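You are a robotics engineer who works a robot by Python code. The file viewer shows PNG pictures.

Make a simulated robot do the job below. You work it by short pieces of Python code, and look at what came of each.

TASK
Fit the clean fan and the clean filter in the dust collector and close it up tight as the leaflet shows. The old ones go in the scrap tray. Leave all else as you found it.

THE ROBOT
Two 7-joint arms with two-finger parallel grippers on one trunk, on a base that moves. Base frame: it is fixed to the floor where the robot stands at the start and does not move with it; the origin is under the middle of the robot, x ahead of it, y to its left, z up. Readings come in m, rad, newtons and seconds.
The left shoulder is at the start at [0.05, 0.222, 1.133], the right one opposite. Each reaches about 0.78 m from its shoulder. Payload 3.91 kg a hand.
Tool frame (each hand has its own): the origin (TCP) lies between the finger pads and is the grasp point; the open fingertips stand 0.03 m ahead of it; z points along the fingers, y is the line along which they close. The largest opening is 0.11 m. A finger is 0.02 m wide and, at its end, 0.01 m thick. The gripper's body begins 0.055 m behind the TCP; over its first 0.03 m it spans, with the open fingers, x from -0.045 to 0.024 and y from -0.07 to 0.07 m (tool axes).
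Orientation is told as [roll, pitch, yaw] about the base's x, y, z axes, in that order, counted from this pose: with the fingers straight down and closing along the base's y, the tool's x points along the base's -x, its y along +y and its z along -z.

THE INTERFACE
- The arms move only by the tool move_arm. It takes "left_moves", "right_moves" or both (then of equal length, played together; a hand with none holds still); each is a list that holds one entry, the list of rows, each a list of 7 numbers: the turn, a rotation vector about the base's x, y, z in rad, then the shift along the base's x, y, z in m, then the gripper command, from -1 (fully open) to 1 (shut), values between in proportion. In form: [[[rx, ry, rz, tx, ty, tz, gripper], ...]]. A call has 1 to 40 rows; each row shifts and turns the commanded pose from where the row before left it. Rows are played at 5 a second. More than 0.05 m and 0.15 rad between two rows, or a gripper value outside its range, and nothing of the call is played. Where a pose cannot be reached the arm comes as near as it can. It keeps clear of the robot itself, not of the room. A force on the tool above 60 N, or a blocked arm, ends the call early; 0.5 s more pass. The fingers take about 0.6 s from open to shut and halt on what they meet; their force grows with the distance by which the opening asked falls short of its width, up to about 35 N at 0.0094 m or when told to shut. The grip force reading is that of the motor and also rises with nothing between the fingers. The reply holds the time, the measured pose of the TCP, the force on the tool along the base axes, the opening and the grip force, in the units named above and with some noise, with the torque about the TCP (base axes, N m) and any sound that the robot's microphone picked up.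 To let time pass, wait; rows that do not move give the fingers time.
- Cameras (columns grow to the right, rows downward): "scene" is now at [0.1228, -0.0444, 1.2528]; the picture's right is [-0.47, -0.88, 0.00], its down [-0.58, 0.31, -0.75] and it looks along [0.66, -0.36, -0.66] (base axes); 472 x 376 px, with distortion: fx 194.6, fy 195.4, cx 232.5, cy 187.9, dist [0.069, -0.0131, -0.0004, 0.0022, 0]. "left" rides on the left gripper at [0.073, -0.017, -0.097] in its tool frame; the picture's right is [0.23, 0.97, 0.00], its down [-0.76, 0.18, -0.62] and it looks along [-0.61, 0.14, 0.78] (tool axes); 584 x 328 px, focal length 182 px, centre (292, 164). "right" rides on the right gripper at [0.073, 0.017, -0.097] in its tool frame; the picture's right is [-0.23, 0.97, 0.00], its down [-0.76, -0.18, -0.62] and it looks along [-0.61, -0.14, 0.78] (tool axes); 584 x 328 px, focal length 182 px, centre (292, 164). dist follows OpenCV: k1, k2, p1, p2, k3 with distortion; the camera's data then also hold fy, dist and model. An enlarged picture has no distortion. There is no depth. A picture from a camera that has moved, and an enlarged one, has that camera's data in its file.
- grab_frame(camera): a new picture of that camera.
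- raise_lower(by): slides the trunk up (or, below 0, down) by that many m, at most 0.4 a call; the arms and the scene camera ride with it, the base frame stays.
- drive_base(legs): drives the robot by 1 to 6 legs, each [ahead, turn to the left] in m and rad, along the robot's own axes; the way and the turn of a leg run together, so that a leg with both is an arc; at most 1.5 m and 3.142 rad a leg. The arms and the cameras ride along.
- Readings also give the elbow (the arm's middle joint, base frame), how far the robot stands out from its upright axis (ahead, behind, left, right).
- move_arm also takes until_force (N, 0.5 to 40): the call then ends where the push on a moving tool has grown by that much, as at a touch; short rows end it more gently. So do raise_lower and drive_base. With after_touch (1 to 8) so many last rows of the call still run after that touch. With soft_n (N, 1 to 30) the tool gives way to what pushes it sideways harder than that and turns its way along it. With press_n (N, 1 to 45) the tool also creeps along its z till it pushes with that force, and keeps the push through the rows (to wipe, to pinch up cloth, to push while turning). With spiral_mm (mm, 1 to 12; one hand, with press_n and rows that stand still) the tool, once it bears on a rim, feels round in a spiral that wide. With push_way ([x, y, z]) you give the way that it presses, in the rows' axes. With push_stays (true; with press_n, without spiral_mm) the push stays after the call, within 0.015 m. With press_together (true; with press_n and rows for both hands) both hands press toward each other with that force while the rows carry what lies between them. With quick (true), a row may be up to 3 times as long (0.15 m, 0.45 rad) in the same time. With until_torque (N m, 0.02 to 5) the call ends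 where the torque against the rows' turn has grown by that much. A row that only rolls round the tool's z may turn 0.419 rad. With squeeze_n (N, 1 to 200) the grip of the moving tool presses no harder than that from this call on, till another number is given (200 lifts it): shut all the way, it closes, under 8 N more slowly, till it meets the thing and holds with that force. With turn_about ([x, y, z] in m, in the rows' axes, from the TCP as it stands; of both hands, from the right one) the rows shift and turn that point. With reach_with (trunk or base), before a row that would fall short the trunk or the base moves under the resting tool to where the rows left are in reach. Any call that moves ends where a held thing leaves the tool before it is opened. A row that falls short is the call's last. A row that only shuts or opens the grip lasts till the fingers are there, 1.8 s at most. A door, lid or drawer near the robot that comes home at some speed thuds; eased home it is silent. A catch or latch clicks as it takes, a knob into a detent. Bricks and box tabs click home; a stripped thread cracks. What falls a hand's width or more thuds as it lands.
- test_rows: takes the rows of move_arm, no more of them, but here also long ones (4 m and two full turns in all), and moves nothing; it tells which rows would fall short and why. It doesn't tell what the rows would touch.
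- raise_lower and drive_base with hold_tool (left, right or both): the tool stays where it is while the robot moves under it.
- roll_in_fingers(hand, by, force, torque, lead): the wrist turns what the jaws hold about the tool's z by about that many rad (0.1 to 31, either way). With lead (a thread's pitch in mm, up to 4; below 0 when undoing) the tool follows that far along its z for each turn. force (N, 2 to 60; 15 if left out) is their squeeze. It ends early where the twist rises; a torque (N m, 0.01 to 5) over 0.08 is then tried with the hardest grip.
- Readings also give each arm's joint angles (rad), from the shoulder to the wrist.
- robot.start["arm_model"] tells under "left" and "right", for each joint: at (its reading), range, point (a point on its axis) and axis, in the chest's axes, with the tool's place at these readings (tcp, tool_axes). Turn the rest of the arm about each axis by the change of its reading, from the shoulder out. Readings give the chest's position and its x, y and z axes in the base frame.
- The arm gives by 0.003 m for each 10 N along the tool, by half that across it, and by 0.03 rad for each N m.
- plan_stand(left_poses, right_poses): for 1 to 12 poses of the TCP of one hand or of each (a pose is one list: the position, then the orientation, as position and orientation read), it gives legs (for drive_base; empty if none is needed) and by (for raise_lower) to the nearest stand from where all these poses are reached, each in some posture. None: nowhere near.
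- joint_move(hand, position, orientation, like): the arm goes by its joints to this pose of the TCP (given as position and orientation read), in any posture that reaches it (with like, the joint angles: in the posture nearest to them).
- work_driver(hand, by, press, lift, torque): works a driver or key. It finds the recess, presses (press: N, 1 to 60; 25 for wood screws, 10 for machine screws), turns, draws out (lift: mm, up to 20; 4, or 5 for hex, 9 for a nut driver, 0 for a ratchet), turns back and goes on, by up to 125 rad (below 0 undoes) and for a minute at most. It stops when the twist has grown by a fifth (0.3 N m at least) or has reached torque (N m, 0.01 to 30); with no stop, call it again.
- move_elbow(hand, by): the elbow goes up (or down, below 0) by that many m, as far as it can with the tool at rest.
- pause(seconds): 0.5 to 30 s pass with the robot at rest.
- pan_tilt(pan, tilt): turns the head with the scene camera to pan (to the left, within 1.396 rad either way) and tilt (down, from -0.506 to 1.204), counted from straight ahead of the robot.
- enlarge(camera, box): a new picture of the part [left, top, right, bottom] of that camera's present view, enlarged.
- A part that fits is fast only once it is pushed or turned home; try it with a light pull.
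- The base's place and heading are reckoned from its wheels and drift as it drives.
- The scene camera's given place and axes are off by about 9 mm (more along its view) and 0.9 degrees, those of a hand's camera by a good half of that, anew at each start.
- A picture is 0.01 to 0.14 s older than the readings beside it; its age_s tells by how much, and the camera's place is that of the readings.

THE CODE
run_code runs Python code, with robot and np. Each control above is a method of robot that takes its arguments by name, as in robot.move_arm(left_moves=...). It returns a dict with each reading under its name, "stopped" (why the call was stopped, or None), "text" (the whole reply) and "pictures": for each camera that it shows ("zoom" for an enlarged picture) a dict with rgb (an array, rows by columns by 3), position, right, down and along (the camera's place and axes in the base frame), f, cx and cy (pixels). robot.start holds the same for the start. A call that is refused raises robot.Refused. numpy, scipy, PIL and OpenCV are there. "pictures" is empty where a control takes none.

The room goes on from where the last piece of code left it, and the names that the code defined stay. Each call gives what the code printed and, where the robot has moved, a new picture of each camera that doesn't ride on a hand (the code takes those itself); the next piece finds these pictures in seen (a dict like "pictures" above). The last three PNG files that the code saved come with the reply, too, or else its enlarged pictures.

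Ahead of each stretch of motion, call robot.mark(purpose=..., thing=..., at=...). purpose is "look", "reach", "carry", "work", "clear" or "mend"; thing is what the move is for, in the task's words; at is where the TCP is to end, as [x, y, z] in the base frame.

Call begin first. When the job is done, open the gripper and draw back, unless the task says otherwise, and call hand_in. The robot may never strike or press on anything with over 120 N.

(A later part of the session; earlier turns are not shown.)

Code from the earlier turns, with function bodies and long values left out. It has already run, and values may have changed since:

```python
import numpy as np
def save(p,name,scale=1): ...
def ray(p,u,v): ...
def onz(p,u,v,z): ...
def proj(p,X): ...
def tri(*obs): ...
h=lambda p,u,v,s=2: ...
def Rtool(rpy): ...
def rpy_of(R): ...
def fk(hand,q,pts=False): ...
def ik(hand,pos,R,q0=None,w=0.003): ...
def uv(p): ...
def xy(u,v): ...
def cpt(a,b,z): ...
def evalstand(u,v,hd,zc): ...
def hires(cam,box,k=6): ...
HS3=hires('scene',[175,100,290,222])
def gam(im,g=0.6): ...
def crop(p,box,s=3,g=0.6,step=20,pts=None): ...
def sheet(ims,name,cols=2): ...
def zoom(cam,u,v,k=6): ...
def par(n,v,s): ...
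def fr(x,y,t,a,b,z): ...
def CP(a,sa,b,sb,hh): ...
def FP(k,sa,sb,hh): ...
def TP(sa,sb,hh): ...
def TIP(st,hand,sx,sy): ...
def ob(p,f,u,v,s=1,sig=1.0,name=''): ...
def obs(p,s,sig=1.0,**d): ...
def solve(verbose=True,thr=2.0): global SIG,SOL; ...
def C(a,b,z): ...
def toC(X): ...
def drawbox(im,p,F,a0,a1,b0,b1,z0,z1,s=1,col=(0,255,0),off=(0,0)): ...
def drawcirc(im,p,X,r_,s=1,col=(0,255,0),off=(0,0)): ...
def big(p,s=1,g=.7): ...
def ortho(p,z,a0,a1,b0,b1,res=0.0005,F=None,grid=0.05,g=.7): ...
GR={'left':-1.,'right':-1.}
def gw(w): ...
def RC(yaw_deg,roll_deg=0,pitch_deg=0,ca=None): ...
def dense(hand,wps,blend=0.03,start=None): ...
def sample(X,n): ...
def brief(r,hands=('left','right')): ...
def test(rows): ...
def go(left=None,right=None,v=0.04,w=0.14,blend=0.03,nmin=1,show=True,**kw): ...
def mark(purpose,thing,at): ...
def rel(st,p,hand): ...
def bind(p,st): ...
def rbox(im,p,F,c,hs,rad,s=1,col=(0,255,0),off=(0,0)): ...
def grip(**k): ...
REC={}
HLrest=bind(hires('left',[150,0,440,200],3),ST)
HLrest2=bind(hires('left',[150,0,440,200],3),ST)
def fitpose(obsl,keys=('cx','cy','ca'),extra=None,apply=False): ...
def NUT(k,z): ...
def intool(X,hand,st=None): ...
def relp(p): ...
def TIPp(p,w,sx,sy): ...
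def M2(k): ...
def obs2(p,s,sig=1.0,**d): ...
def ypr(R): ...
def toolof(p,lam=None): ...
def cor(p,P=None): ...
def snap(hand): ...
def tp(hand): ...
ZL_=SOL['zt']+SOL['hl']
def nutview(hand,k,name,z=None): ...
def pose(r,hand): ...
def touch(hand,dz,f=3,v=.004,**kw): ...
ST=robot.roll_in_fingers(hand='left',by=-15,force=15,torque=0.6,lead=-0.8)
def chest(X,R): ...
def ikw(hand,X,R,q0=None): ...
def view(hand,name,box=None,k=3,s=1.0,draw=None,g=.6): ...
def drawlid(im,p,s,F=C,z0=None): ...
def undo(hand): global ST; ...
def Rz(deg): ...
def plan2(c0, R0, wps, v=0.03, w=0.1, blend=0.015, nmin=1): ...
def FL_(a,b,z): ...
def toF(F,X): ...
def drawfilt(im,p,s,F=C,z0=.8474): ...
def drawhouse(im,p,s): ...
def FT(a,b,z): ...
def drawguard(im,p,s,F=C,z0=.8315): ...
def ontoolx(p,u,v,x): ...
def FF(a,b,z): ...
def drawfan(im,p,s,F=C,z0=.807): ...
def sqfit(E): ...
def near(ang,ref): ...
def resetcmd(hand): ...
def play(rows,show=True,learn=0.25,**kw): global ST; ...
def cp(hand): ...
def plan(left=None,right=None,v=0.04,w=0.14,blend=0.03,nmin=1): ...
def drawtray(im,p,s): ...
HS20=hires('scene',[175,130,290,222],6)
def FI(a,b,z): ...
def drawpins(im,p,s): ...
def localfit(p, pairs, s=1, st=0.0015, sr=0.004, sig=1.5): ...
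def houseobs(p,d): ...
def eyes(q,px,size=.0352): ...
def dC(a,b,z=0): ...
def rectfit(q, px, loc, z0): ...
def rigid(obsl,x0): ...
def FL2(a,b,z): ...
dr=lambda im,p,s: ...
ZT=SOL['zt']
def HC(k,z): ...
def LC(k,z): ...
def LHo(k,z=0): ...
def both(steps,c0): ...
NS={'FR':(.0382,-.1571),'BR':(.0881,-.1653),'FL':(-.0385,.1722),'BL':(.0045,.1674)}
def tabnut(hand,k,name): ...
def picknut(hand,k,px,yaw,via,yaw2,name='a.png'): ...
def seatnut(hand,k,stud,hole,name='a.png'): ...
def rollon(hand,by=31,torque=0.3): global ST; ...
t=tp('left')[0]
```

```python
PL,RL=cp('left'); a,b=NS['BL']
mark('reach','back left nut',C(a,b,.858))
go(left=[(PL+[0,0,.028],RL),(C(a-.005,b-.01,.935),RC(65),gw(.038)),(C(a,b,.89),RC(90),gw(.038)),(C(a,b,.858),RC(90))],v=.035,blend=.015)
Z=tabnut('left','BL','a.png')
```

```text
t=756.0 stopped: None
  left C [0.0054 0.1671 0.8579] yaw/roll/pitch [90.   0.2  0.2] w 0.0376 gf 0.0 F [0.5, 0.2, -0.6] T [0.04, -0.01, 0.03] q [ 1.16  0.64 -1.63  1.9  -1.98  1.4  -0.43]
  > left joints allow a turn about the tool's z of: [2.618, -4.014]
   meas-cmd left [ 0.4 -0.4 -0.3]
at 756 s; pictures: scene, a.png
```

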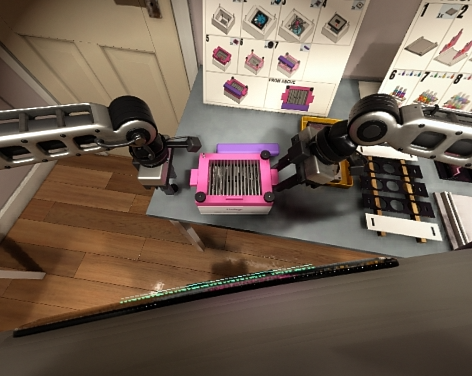

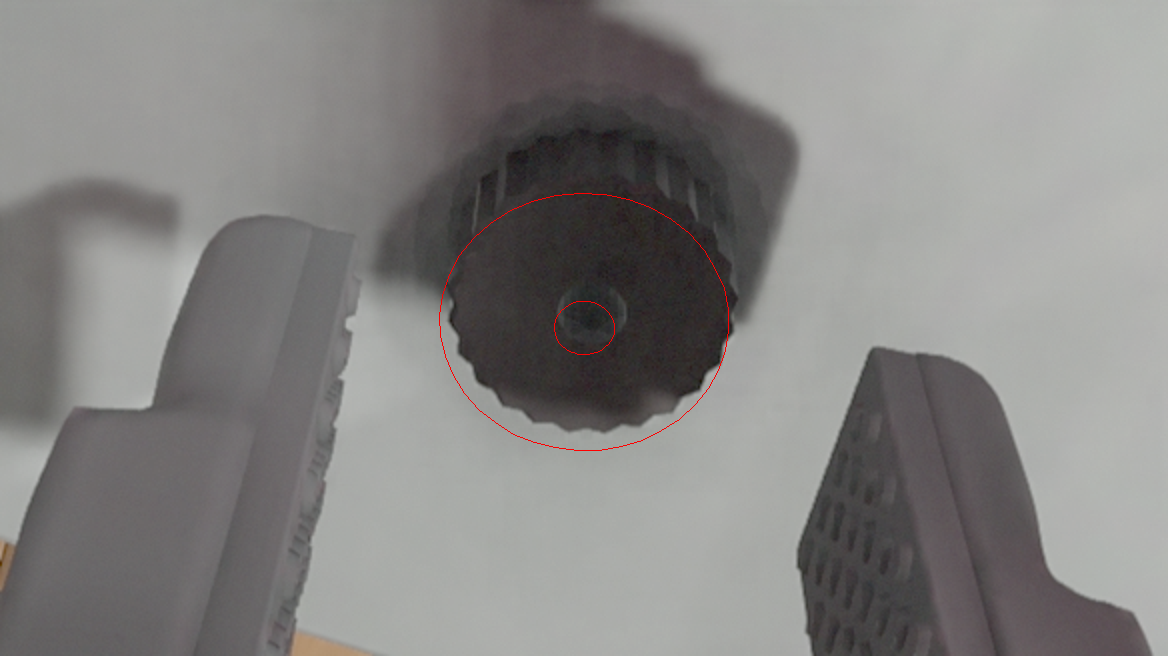

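```python
Zn=picknut('left','BL',(593,314),90,[],160)
```

```text
nut [0.0041 0.1659 0.8146]
t=757.8 stopped: None
  left C [0.0047 0.1668 0.8355] yaw/roll/pitch [90.2  0.  -0.3] w 0.0217 gf 13.8 F [-0.1, 0.0, -0.2] T [-0.01, 0.02, -0.01] q [ 1.14  0.63 -1.68  1.86 -2.02  1.34 -0.42]
  > left_mean force: [-0.37, 0.16, -0.38]
  > right_mean force: [0.04, -0.38, -0.29]
  > left joints allow a turn about the tool's z of: [2.618, -4.014]
   meas-cmd left [-0.3  0.3  0. ]
picked at [0.0046 0.1667 0.8351]
t=761.5 stopped: None
  left C [0.057  0.0772 0.9514] yaw/roll/pitch [159.9  -0.1   0.1] w 0.0217 gf 13.5 F [0.4, 0.8, 0.1] T [0.03, -0.03, 0.01] q [ 1.28  0.32 -1.44  1.7  -1.83  1.64  0.84]
  > left joints allow a turn about the tool's z of: [3.84, -2.269]
   meas-cmd left [-0.2 -0.  -0.4]
at 761 s; pictures: scene, a.png
```

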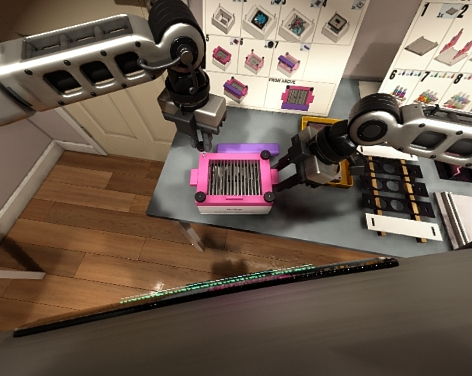

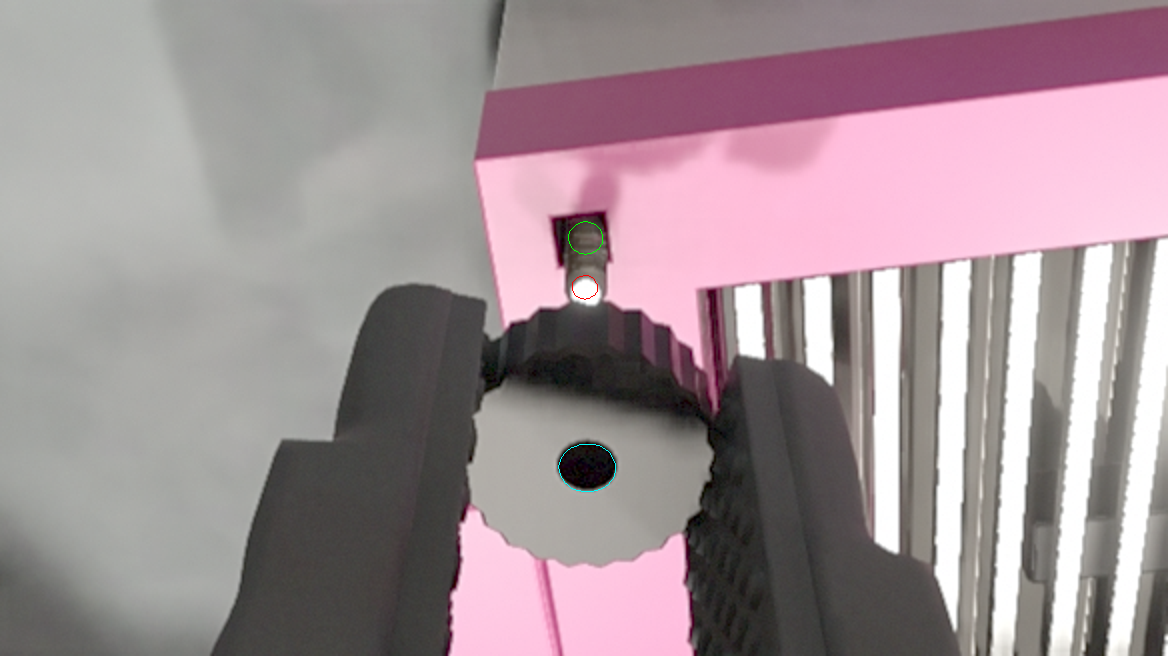

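```python
REC['dzBL']+=.0012
Z=seatnut('left','BL',(586,290),(587,465))
```

```text
stud [0.0567 0.077  0.8955] nut [0.0561 0.0768 0.93  ] in tool [-0.0004  0.0001  0.0217]
err mm [ 1.5 -0.5 -0.4]
t=763.5 stopped: stopped in row 4 (left hand): the force on the tool changed by as much as was asked; the commanded pose now lies on the row's line, as far along as the tool got
  left C [0.06   0.0782 0.9314] yaw/roll/pitch [159.7  -0.1   0. ] w 0.0216 gf 13.0 F [0.9, 0.2, 0.6] T [0.01, 0.0, -0.02] q [ 1.25  0.32 -1.47  1.68 -1.87  1.6   0.82]
  > left joints allow a turn about the tool's z of: [3.84, -2.443]
  > stopped in row 4 (left hand): the force on the tool changed by as much as was asked; the commanded pose now lies on the row's line, as far along as the tool got
   meas-cmd left [ 1.3  0.8 -0. ]
nut bottom over lid mm 13.9 xy err [-2.2 -1.1]
at 763 s; pictures: scene, a.png
```

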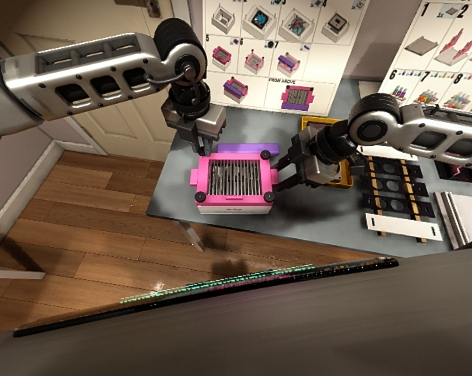

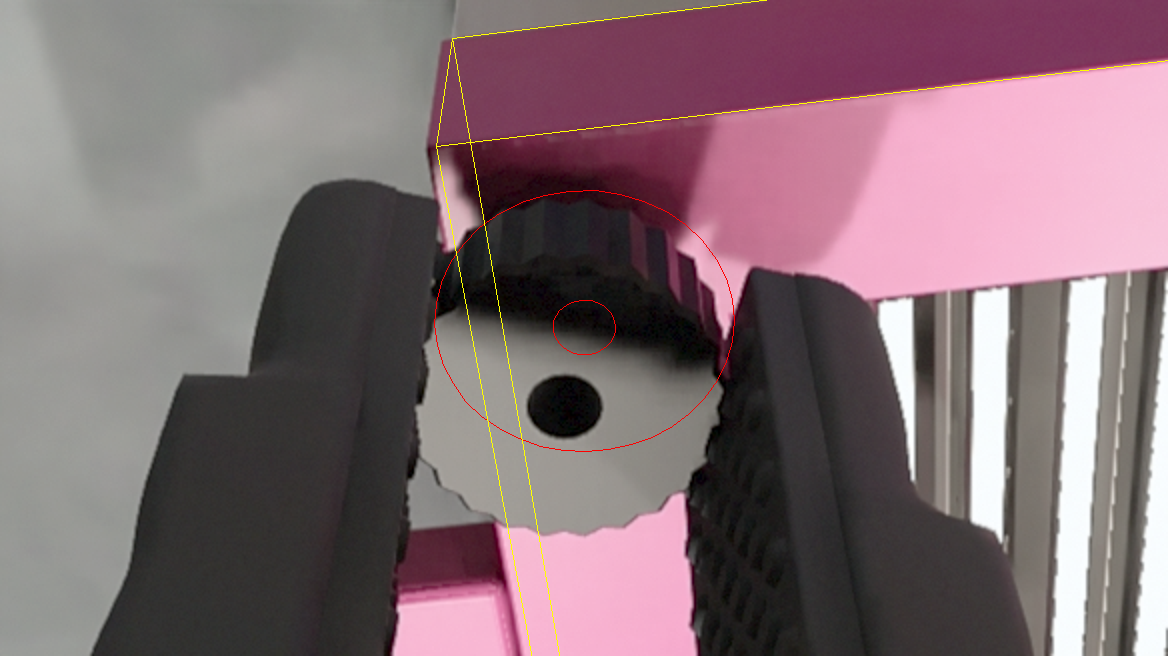

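```python
mark('mend','back left nut',np.r_[REC['ntBL'][:2],.92])
play({'left':np.array([[0,0,0,-.0018,-.0009,.0005,1],[0,0,0,0,0,0,1]])},show=False)
e=REC['ntBL']-tp('left')[0]; print(e*1000)
if np.linalg.norm(e[:2])<.0013:
    play({'left':np.array([[0,0,0,0,0,-.002,1]]*7)},until_force=4.5)
t=tp('left')[0]; print('nut bottom over lid mm',round((t[2]-REC['dzBL']-ZL_)*1000,1),(REC['ntBL']-t)*1000)
Z=nutview('left','BL','a.png')
```

```text
[0.34   0.0241 3.8221]
t=766.2 stopped: stopped in row 7 (left hand): the force on the tool changed by as much as was asked; the commanded pose now lies on the row's line, as far along as the tool got
  left C [0.0581 0.0783 0.9207] yaw/roll/pitch [160.2  -0.1   0. ] w 0.0216 gf 13.4 F [0.2, -0.2, 1.3] T [-0.06, 0.02, 0.01] q [ 1.23  0.32 -1.48  1.67 -1.89  1.58  0.83]
  > left joints allow a turn about the tool's z of: [3.84, -2.443]
  > stopped in row 7 (left hand): the force on the tool changed by as much as was asked; the commanded pose now lies on the row's line, as far along as the tool got
   meas-cmd left [ 1.3  2.1 -0. ]
nut bottom over lid mm 3.0 [-0.3153 -0.387  13.8332]
at 766 s; pictures: scene, a.png
```

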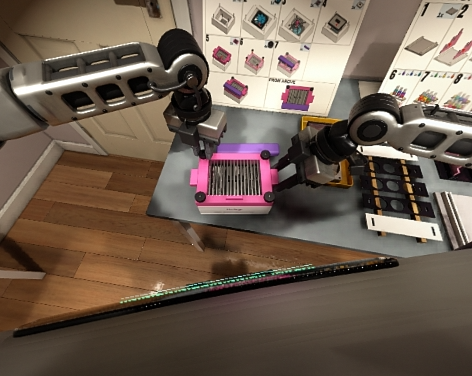

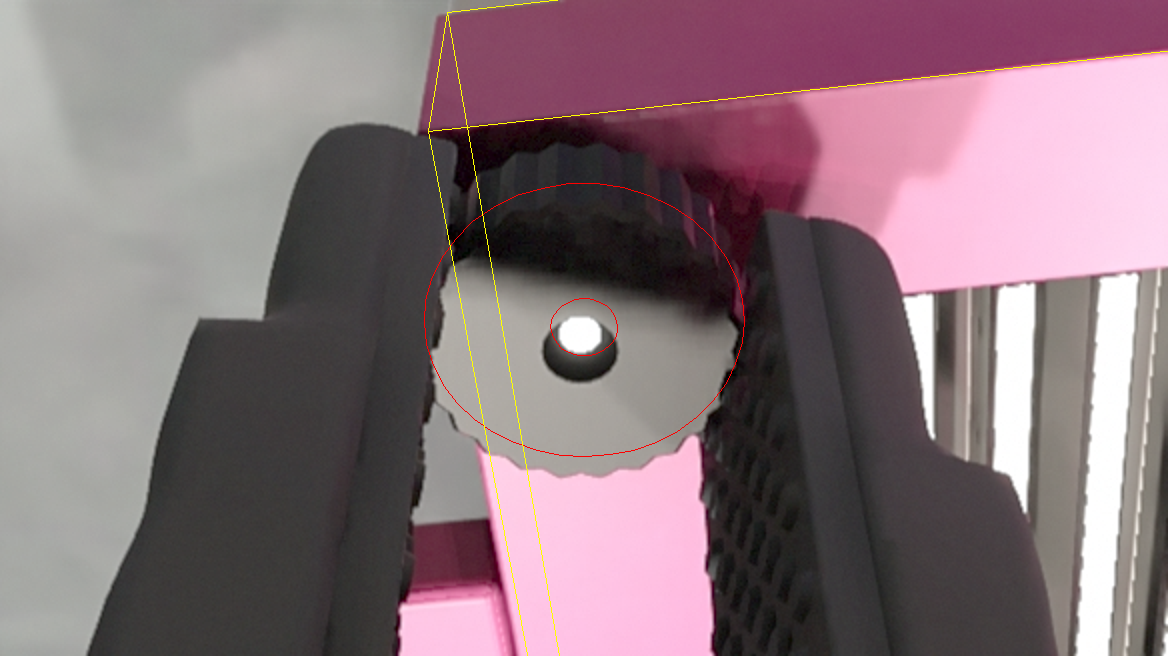

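```python
mark('work','back left nut',np.r_[REC['ntBL'][:2],.918])
rollon('left')
Z=nutview('left','BL','a.png')
```

```text
t=846.3 stopped: the twist at the wrist rose to the torque asked for
  left C [0.0563 0.0778 0.9199] yaw/roll/pitch [100.3  -0.8  -0.7] w 0.0345 gf 0.0 F [-0.1, 0.4, 1.0] T [-0.01, -0.02, 0.03] q [ 1.29  0.33 -1.56  1.69 -1.85  1.51 -0.19]
  right C [ 0.0006 -0.1132  0.8936] yaw/roll/pitch [89.9 30.  -0.2] w 0.0434 gf 27.9 F [-0.6, 0.2, -0.4] T [0.0, 0.02, -0.06] q [ 0.55  1.12 -1.    2.21  1.26 -1.02 -0.5 ]
  > left_mean force: [0.05, 0.09, -0.08]
  > right_mean force: [-0.37, 0.02, 0.17]
  > fingers rolled: 19.827
  > strokes: 10
at 846 s; pictures: scene, a.png
```

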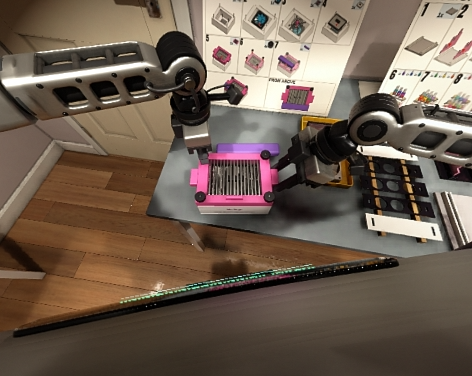

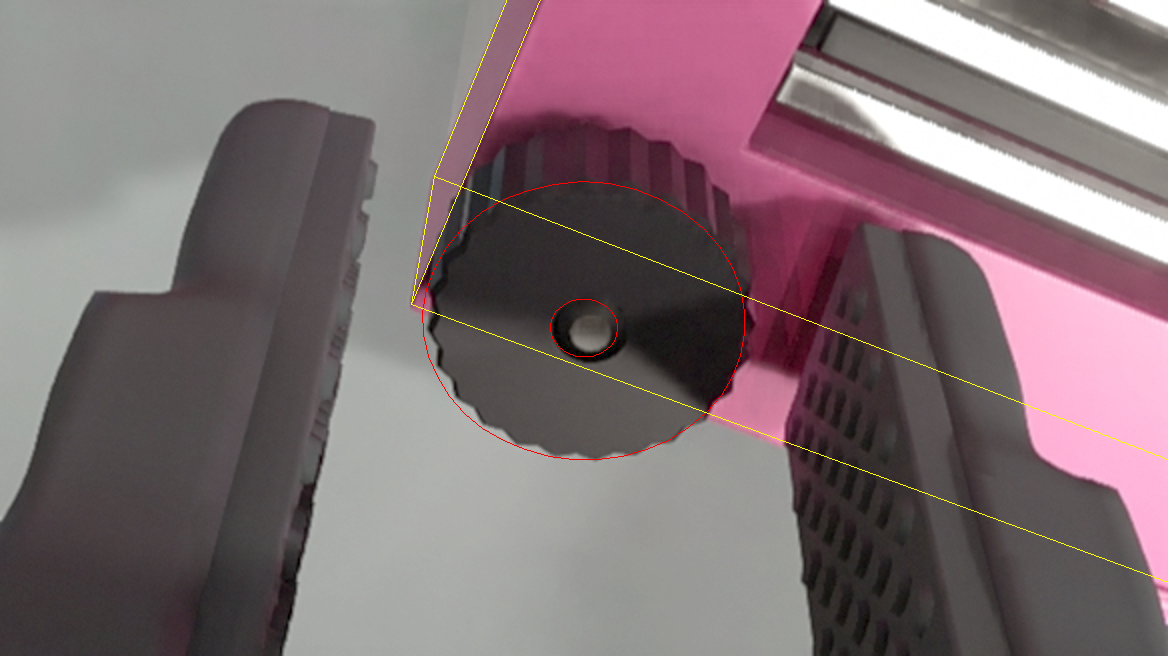

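```python
q=cor(HS20); print('foot',[toC(onz(q,u/1.7,v/1.7,ZT)) for u,v in[(584,279),(887,279)]])
Pd,Rd=toolof(HLrest2); print(toC(Pd),ypr(Rd))
PL,RL=cp('left')
mark('reach','wrist rest',Pd)
go(left=[(PL+[0,0,.028],RL),(C(.122,.03,.945),RC(90),gw(.054)),(np.r_[Pd[:2],.92],RC(90)),(np.r_[Pd[:2],.878],RC(90))],v=.035,blend=.015)
cR=toC(Pd)
HL36=view('left','a.png',box=[100,0,500,220],k=3,draw=lambda im,p,s:rbox(im,p,C,(cR[0],cR[1],ZT+.0255),(.0185,.092,.0095),.006,s))
HS36=hires('scene',[175,120,300,222],6); im=big(HS36,1.6,.6); rbox(im,HS36,C,(cR[0],cR[1],ZT+.0255),(.0185,.092,.0095),.006,1.6); drawlid(im,HS36,1.6); im.save('b.png')
```

```text
foot [array([0.1113, 0.0052, 0.8016]), array([ 0.1114, -0.0848,  0.8016])]
[ 0.1214 -0.0385  0.8418] [89.7846  0.0429  0.0501]
t=848.3 stopped: None
  left C [ 0.1207 -0.0401  0.878 ] yaw/roll/pitch [90.2 -0.1 -0. ] w 0.0537 gf 0.0 F [-0.3, -0.7, 0.1] T [0.02, 0.03, -0.01] q [ 1.26 -0.18 -1.61  0.96 -1.83  1.41 -0.55]
  > left joints allow a turn about the tool's z of: [2.443, -3.665]
   meas-cmd left [-0.6 -1.6 -0.6]
at 848 s; pictures: scene, a.png, b.png
```

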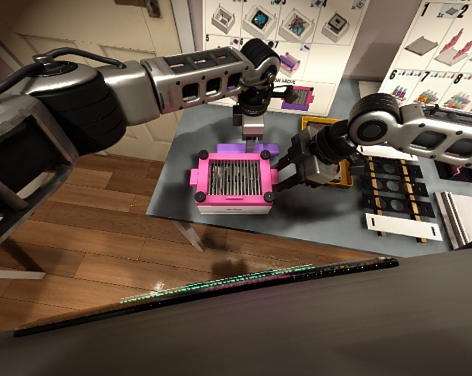

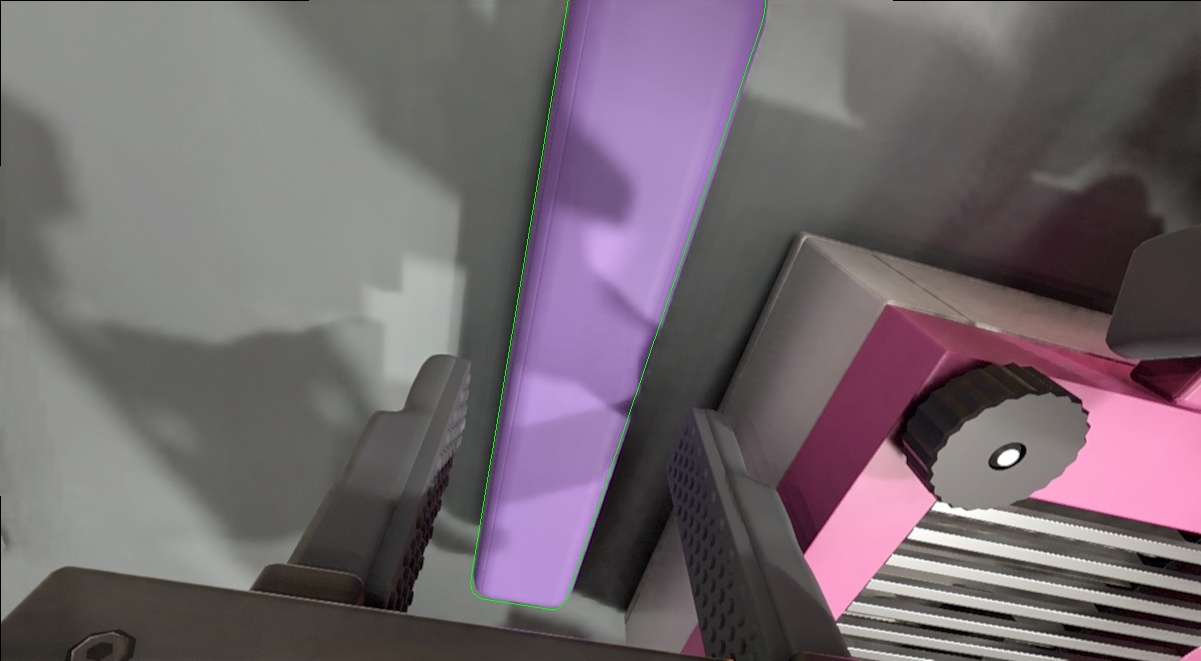

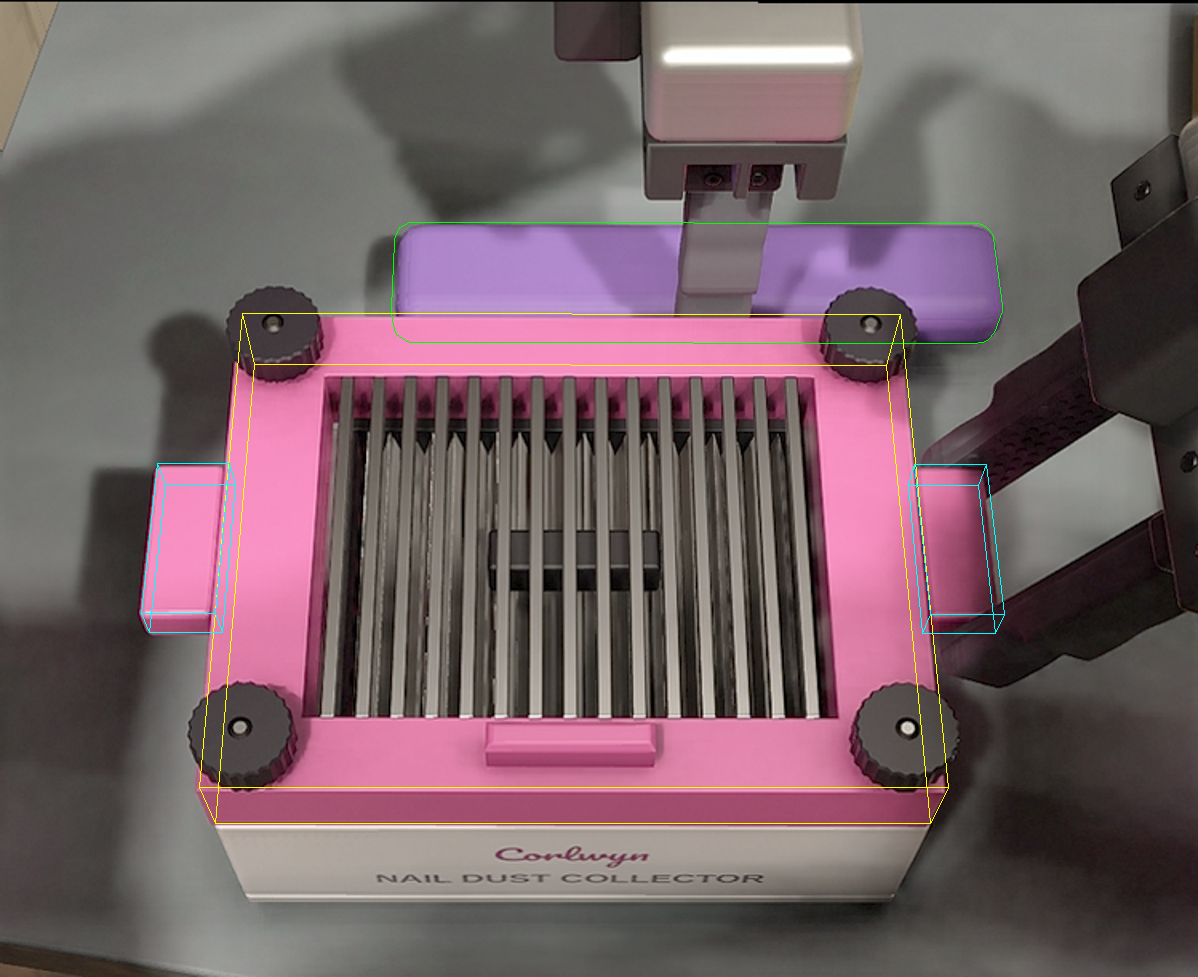

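```python
go(left=[(C(.121,-.0392,.8425),RC(90),gw(.05))],v=.014,show=False)
grip(left=1,squeeze_n=30)
t,R=tp('left'); dzR=t[2]-ZT; print(toC(t),dzR)
HLrest3=bind(hires('left',[150,0,440,200],3),ST)
PL,RL=cp('left')
mark('carry','wrist rest',C(-.058,0,.938))
go(left=[(PL+[0,0,.05],RL),(C(.118,.004,.957),RC(90)),(C(.03,.014,.962),None),(C(-.058,.003,.958),None),(C(-.058,0,.938),None)],v=.03,blend=.018)
HL37=view('left','a.png',box=[100,0,500,220],k=3)
HS37=hires('scene',[175,140,300,222],6); big(HS37,1.6,.6).save('b.png')
sheet([big(HLrest,.7),big(HLrest3,.7)],'c.png')
```

```text
t=850.4 stopped: None
  left C [ 0.1232 -0.0381  0.841 ] yaw/roll/pitch [90.1  0.1  0.1] w 0.0376 gf 27.5 F [0.0, 0.2, 0.2] T [0.03, -0.01, 0.02] q [ 1.2  -0.21 -1.64  0.87 -1.86  1.35 -0.6 ]
  > left_mean force: [-0.04, -0.27, -0.19]
  > right_mean force: [0.31, 0.79, -0.06]
  > left joints allow a turn about the tool's z of: [2.269, -3.665]
   meas-cmd left [ 1.5  0.6 -1.3]
[ 0.1222 -0.0386  0.8412] 0.03966512995100602
t=853.6 stopped: None
  left C [-0.0585  0.0007  0.9378] yaw/roll/pitch [90.1 -0.   0.1] w 0.0376 gf 27.7 F [1.0, -0.1, -0.6] T [0.02, 0.05, 0.0] q [ 1.28  0.15 -1.61  1.97 -1.87  1.6   0.09]
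  > left joints allow a turn about the tool's z of: [3.142, -2.967]
   meas-cmd left [-1.   0.4  0. ]
at 854 s; pictures: scene, a.png, b.png, c.png
```

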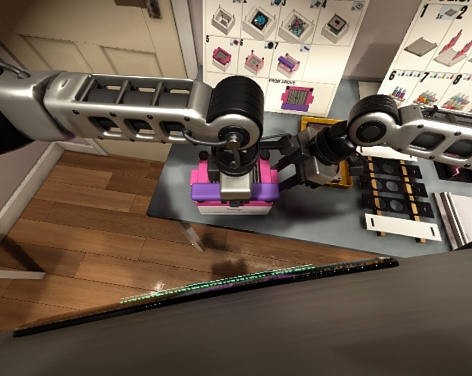

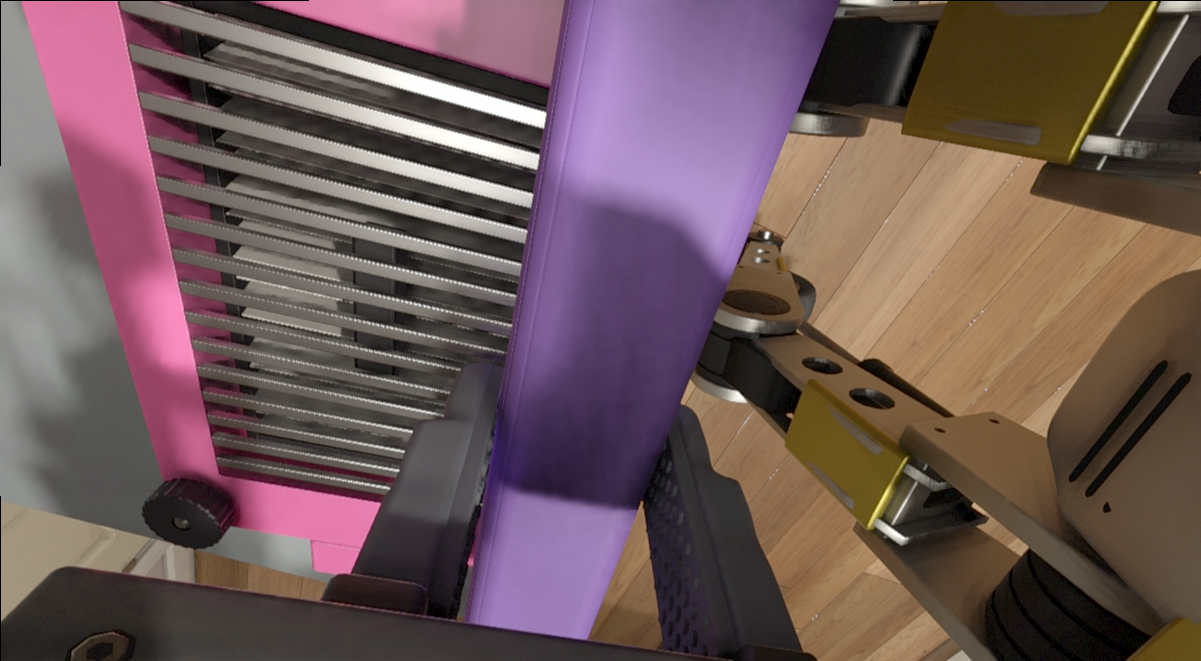

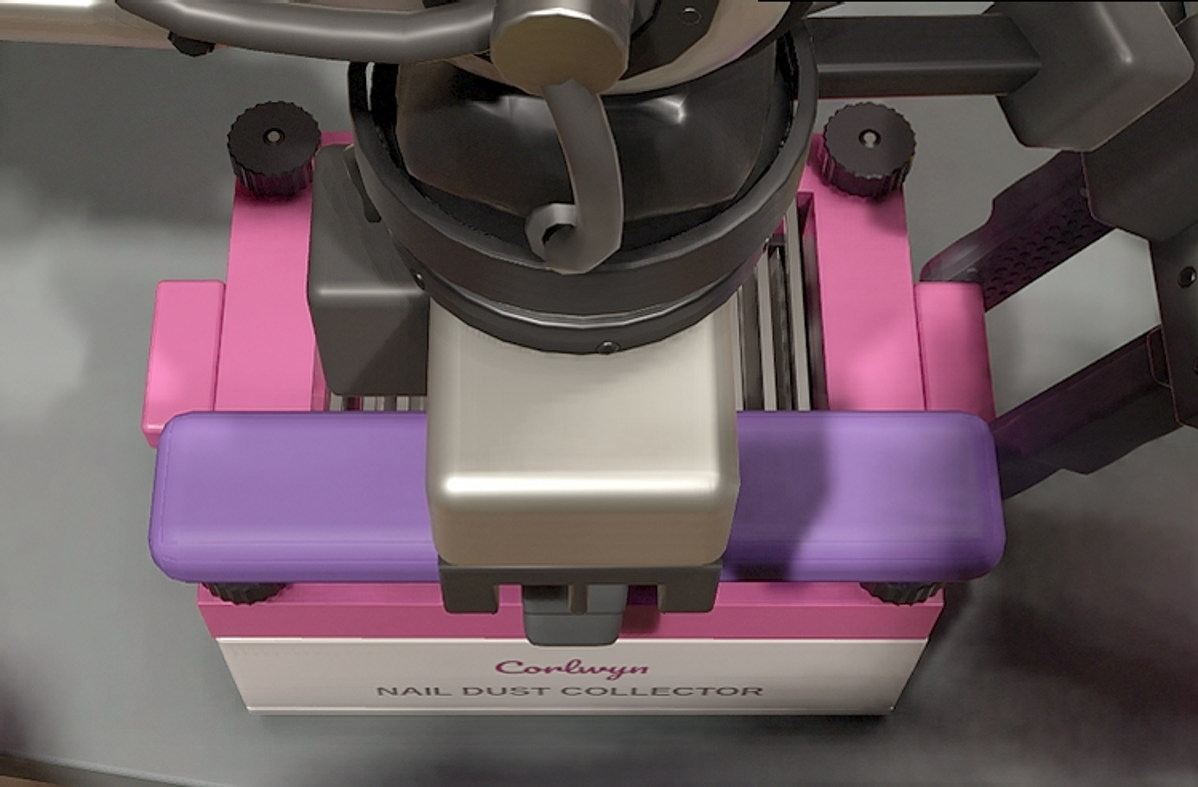

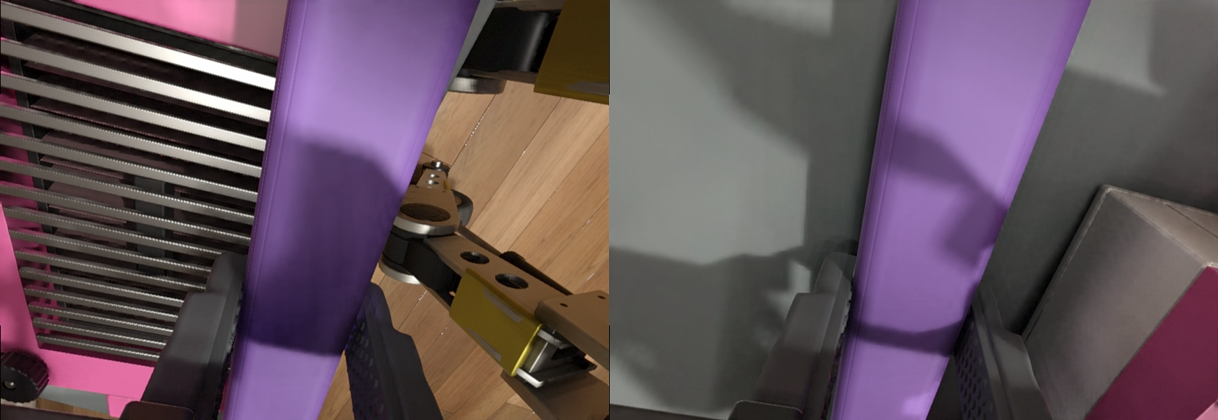

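```python
q=cor(HS36); rb=[toC(onz(q,u/1.6,v/1.6,ZL_)) for u,v in[(486,766),(655,766)]]; print('rib base front',rb,(rb[0][1]+rb[1][1])/2)
print('lid front',[toC(onz(q,u/1.6,v/1.6,ZL_)) for u,v in[(196,791),(944,791)]])
q=cor(HS37); zc=tp('left')[0][2]-dzR+.0255
e=[toC(onz(q,u/1.6,v/1.6,zc+.003)) for u,v in[(148.5,538),(1004.5,538)]]; print('rest ends',e,(e[0][1]+e[1][1])/2)
print('lid front',[toC(onz(q,u/1.6,v/1.6,ZL_)) for u,v in[(197,604),(944,604)]])
print('back edge',[toC(onz(q,u/1.6,v/1.6,zc+.008)) for u,v in[(200,411),(950,411)]])
q=cor(HS3); e=[toC(onz(q,u/1.5,v/1.5,ZL_+.0285)) for u,v in[(142,860),(933,862)]]; print('ref ends',e,(e[0][1]+e[1][1])/2, 'ref lid',[toC(onz(q,u/1.5,v/1.5,.8594)) for u,v in[(197,938),(872,941)]])
sheet([crop(HLrest,(0,400,200,600),2.5,.6),crop(HL37,(100,400,300,600),2.5,.6)],'a.png')
print('cmd',toC(cp('left')[0]),'blend',toC(tp('left')[0]),'ref',toC(toolof(HLrest)[0]))
```

```text
rib base front [array([-0.0625,  0.0208,  0.8827]), array([-0.0625, -0.019 ,  0.8827])] 0.0008629419669982843
lid front [array([-0.0689,  0.0884,  0.8827]), array([-0.0688, -0.0865,  0.8827])]
rest ends [array([-0.0718,  0.0912,  0.9269]), array([-0.0716, -0.0911,  0.9269])] 4.722557845940334e-05
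lid front [array([-0.0689,  0.0885,  0.8827]), array([-0.0688, -0.0869,  0.8827])]
back edge [array([-0.0438,  0.0818,  0.9319]), array([-0.0436, -0.0812,  0.9319])]
ref ends [array([-0.0688,  0.092 ,  0.9112]), array([-0.0693, -0.0913,  0.9112])] 0.0003393021618748118 ref lid [array([-0.0677,  0.0877,  0.8594]), array([-0.0685, -0.0867,  0.8594])]
cmd [-0.0582 -0.0001  0.938 ] blend [-0.0593  0.0001  0.938 ] ref [-0.0575  0.0011  0.9247]
at 854 s; pictures: a.png
```

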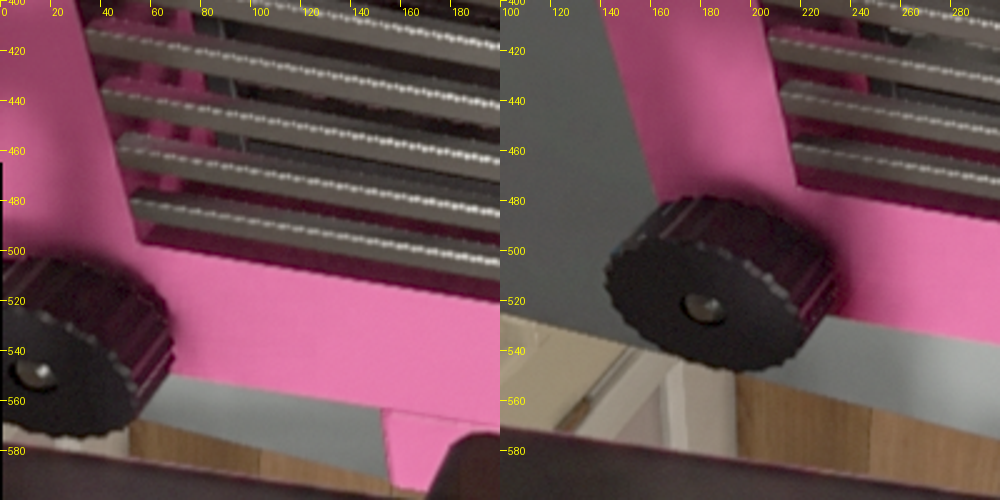

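```python
for p,pts in((HLrest,[(55,497),(153,563)]),(HL37,[(218,474),(311,541)])):
    t,R=toolof(p); print([(toC(onz(cor(p),u,v,ZL_))-toC(t)).round(4) for u,v in pts],ypr(R))
```

```text
[array([ 0.1074,  0.063 , -0.042 ]), array([ 0.0793,  0.0873, -0.042 ])] [89.7866  0.0781 -0.4355]
[array([ 0.1085,  0.0636, -0.0553]), array([ 0.0802,  0.0889, -0.0553])] [90.1678  0.0012  0.1189]
at 854 s; pictures: none, as the robot has not moved
```

```python
print(toC(tp('left')[0]), toC(cp('left')[0]))
print(toC(tp('right')[0]), toC(cp('right')[0]))
```

```text
[-0.0593  0.0001  0.938 ] [-0.0582 -0.0001  0.938 ]
[-0.0002 -0.1135  0.8931] [-0.0021 -0.1151  0.893 ]
at 854 s; pictures: none, as the robot has not moved
```

```python
H=view('left','a.png',[130,0,460,230],3)
H2=view('right','b.png',[100,0,460,230],3)
S=hires('scene',[175,120,300,222],6); big(S,1.0,.7).save('c.png')
print(ST['left_contact_force'],ST['right_contact_force'])
```

```text
[1.0, -0.1, -0.6] [-0.6, 0.0, -0.5]
at 854 s; pictures: a.png, b.png, c.png
```

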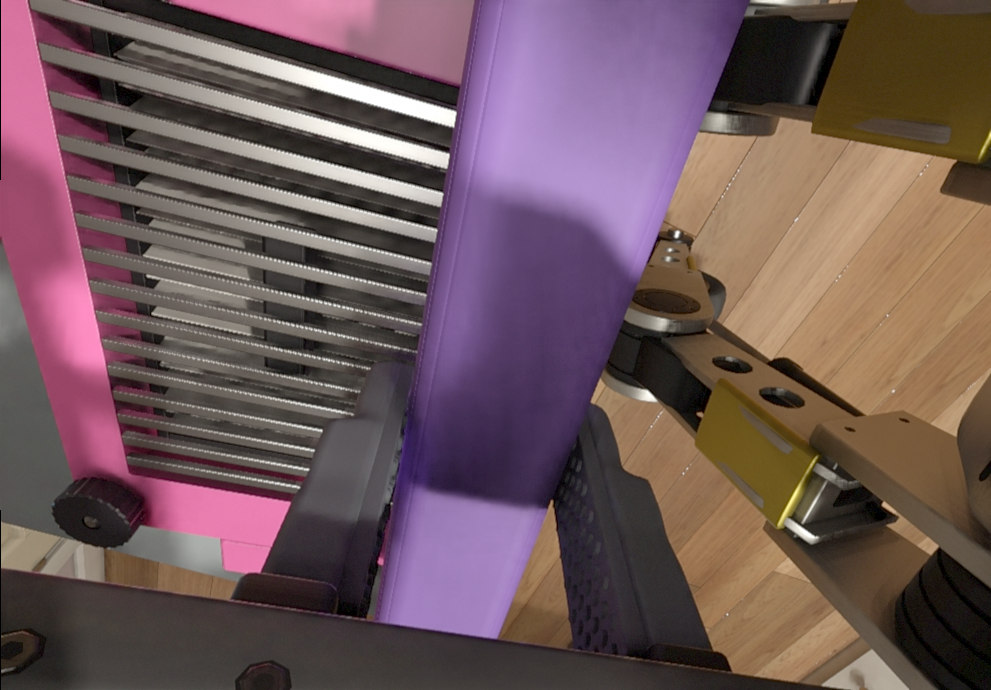

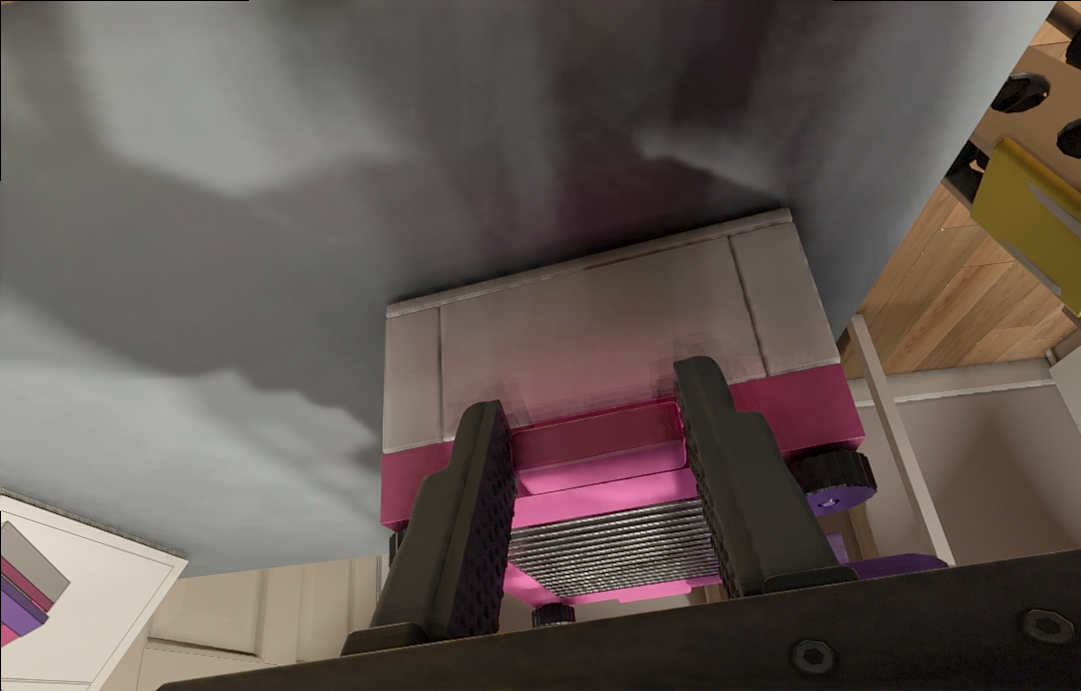

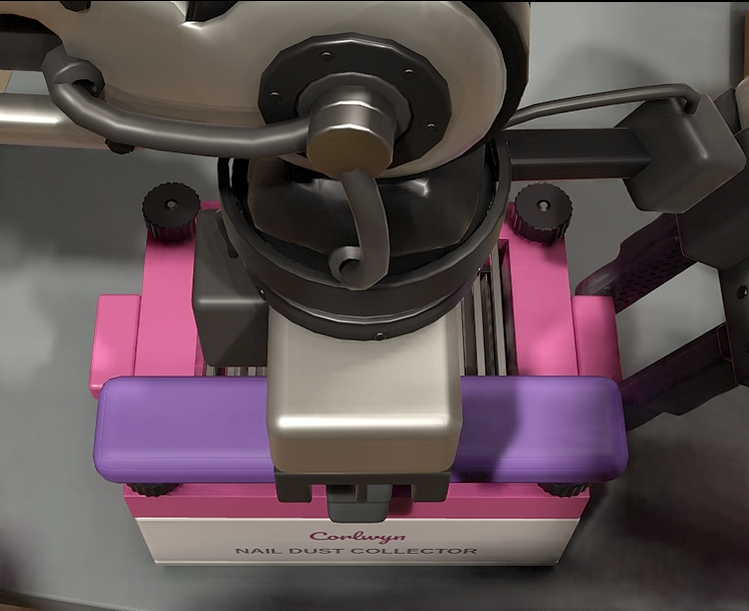

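```python
mark('carry','wrist rest',C(-.058,.0008,.924))
d=dC(.0003,.0008)
rows=np.array([[0,0,0,d[0],d[1],-.003,GR['left']]]+[[0,0,0,0,0,-.003,GR['left']]]*4)
play({'left':rows},until_force=6)
print(ST['text'][:1500])
print(toC(tp('left')[0]), toC(cp('left')[0]))
```

```text
t=855.3 stopped: stopped in row 5 (left hand): the force on the tool changed by as much as was asked; the commanded pose now lies on the row's line, as far along as the tool got
  left C [-0.0572  0.0024  0.9253] yaw/roll/pitch [90.   0.1  0.1] w 0.0376 gf 28.2 F [-2.6, 0.2, -3.3] T [0.02, 0.0, -0.04] q [ 1.26  0.16 -1.64  1.96 -1.89  1.58  0.08]
  > left joints allow a turn about the tool's z of: [3.142, -3.142]
  > heard: snap
  > stopped in row 5 (left hand): the force on the tool changed by as much as was asked; the commanded pose now lies on the row's line, as far along as the tool got
   meas-cmd left [0.1 1.1 0. ]
time: 855.3
left_position: [0.4987, -0.4368, 0.9253]
left_orientation: [0.002, -0.002, 1.44]
left_contact_force: [-2.6, 0.2, -3.3]
left_ft_torque: [0.02, 0.0, -0.04]
left_width: 0.0376
left_gripper_force: 28.2
left_joint angles: [1.26, 0.157, -1.635, 1.957, -1.894, 1.581, 0.08]
left_elbow: [0.5407, -0.153, 1.1187]
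right_position: [0.5408, -0.559, 0.8936]
right_orientation: [-0.003, -0.525, 1.44]
right_contact_force: [-0.2, 0.7, 0.0]
right_ft_torque: [-0.07, 0.03, -0.04]
right_width: 0.0434
right_gripper_force: 27.5
right_joint angles: [0.543, 1.119, -1.005, 2.208, 1.262, -1.019, -0.506]
right_elbow: [0.3586, -0.8903, 1.0886]
left joints allow a turn about the tool's z of: [3.142, -3.142]
trunk travel left (down, up): [-0.451, 0.031]
robot x, y, heading: [0.2143, -0.4087, 0.026]
stands out: [0.396, 0.293, 0.305, 0.551]
chest position: [0.2147, -0.4097, 1.2092]
chest axes: [[0.9997, 0.0256, 0.0001], [-0.0256, 0.9997, 0.0], [-0.0001, 0.0, 1.0]]
head pan, tilt: [-0.152, 1.098]
heard: snap
stopped in row 5 (left hand): the force on the tool changed by as much as was asked; the commanded pose now lies on the row's line, as far along as the tool got
[-0.058   0.0021  0.925 ] [-0.0579  0.001   0.925 ]
at 855 s; pictures: scene
```

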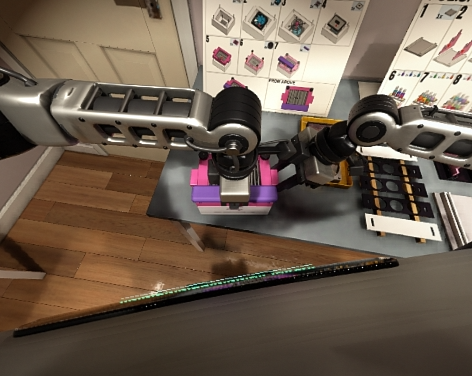

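```python
mark('work','wrist rest',C(-.058,.0015,.923))
play({'left':np.array([[0,0,0,0,0,-.0015,GR['left']]]*4)},until_force=14)
print(toC(tp('left')[0]), toC(cp('left')[0]), ST['right_contact_force'])
H=view('right','b.png',[100,0,460,230],3)
S=hires('scene',[175,120,300,222],6); big(S,1.0,.7).save('c.png')
```

```text
t=856.8 stopped: stopped in row 4 (left hand): the force on the tool changed by as much as was asked; the commanded pose now lies on the row's line, as far along as the tool got
  left C [-0.0572  0.0024  0.9253] yaw/roll/pitch [90.   0.1  0.1] w 0.0376 gf 27.5 F [-3.0, 2.9, 1.0] T [0.03, -0.03, -0.08] q [ 1.26  0.16 -1.64  1.96 -1.89  1.58  0.08]
  > left joints allow a turn about the tool's z of: [3.142, -3.142]
  > stopped in row 4 (left hand): the force on the tool changed by as much as was asked; the commanded pose now lies on the row's line, as far along as the tool got
   meas-cmd left [0.1 1.1 0. ]
[-0.058   0.0021  0.925 ] [-0.0579  0.001   0.925 ] [1.0, -0.7, 0.3]
at 857 s; pictures: scene, b.png, c.png
```

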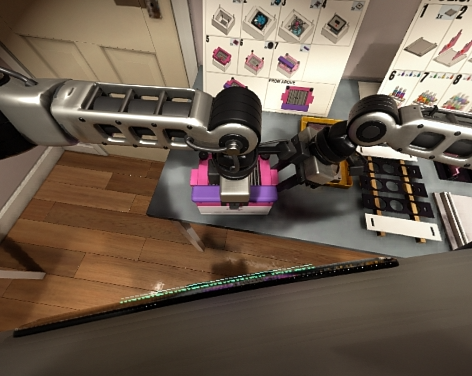

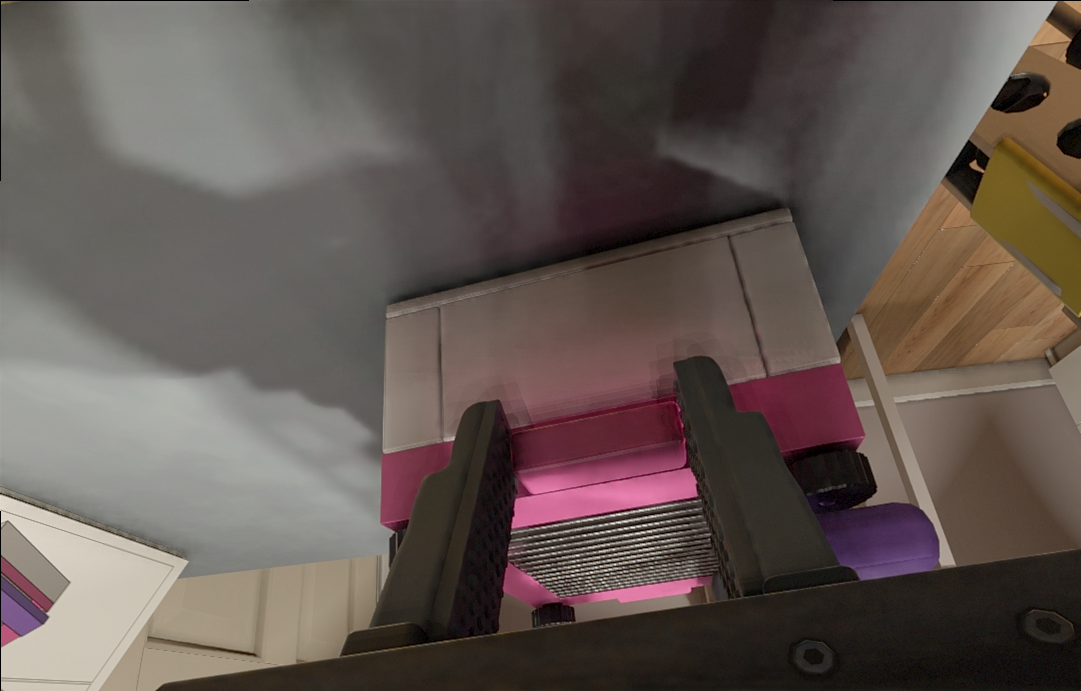

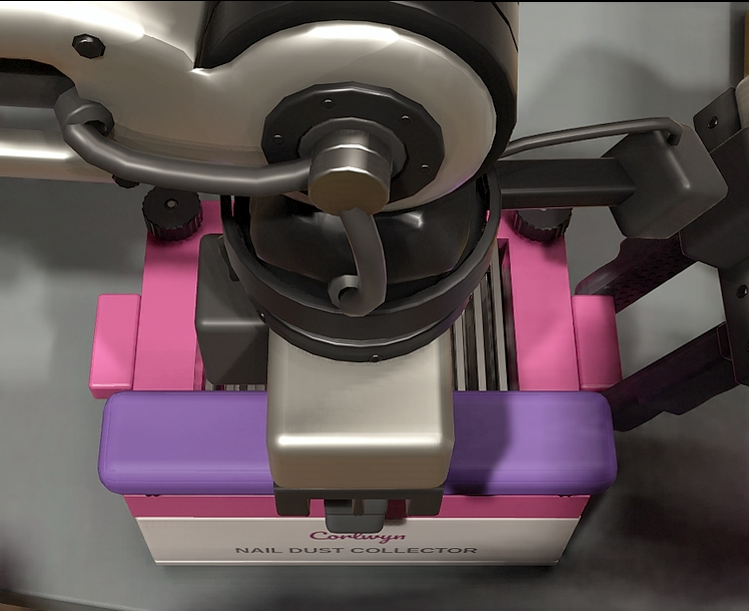

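```python
mark('work','wrist rest',C(-.058,.0015,.926))
play({'left':np.array([[0,0,0,0,0,.0008,GR['left']]]*4)},until_force=4.5)
print(toC(tp('left')[0]), toC(cp('left')[0]), ST['right_contact_force'], ST['right_position'])
H=view('right','b.png',[100,0,460,230],3)
S=hires('scene',[175,120,300,222],6); big(S,1.0,.7).save('c.png')
```

```text
t=858.2 stopped: stopped in row 4 (left hand): the force on the tool changed by as much as was asked; the commanded pose now lies on the row's line, as far along as the tool got
  left C [-0.0572  0.0023  0.9253] yaw/roll/pitch [90.1  0.1  0.1] w 0.0376 gf 27.3 F [-0.9, 0.8, -0.5] T [0.04, 0.03, -0.04] q [ 1.26  0.16 -1.64  1.96 -1.9   1.58  0.08]
  > left joints allow a turn about the tool's z of: [3.142, -3.142]
  > stopped in row 4 (left hand): the force on the tool changed by as much as was asked; the commanded pose now lies on the row's line, as far along as the tool got
   meas-cmd left [ 0.1  1.  -0. ]
[-0.0579  0.002   0.9251] [-0.0579  0.001   0.9251] [0.6, -1.1, -0.1] [0.5409, -0.559, 0.8936]
at 858 s; pictures: scene, b.png, c.png
```

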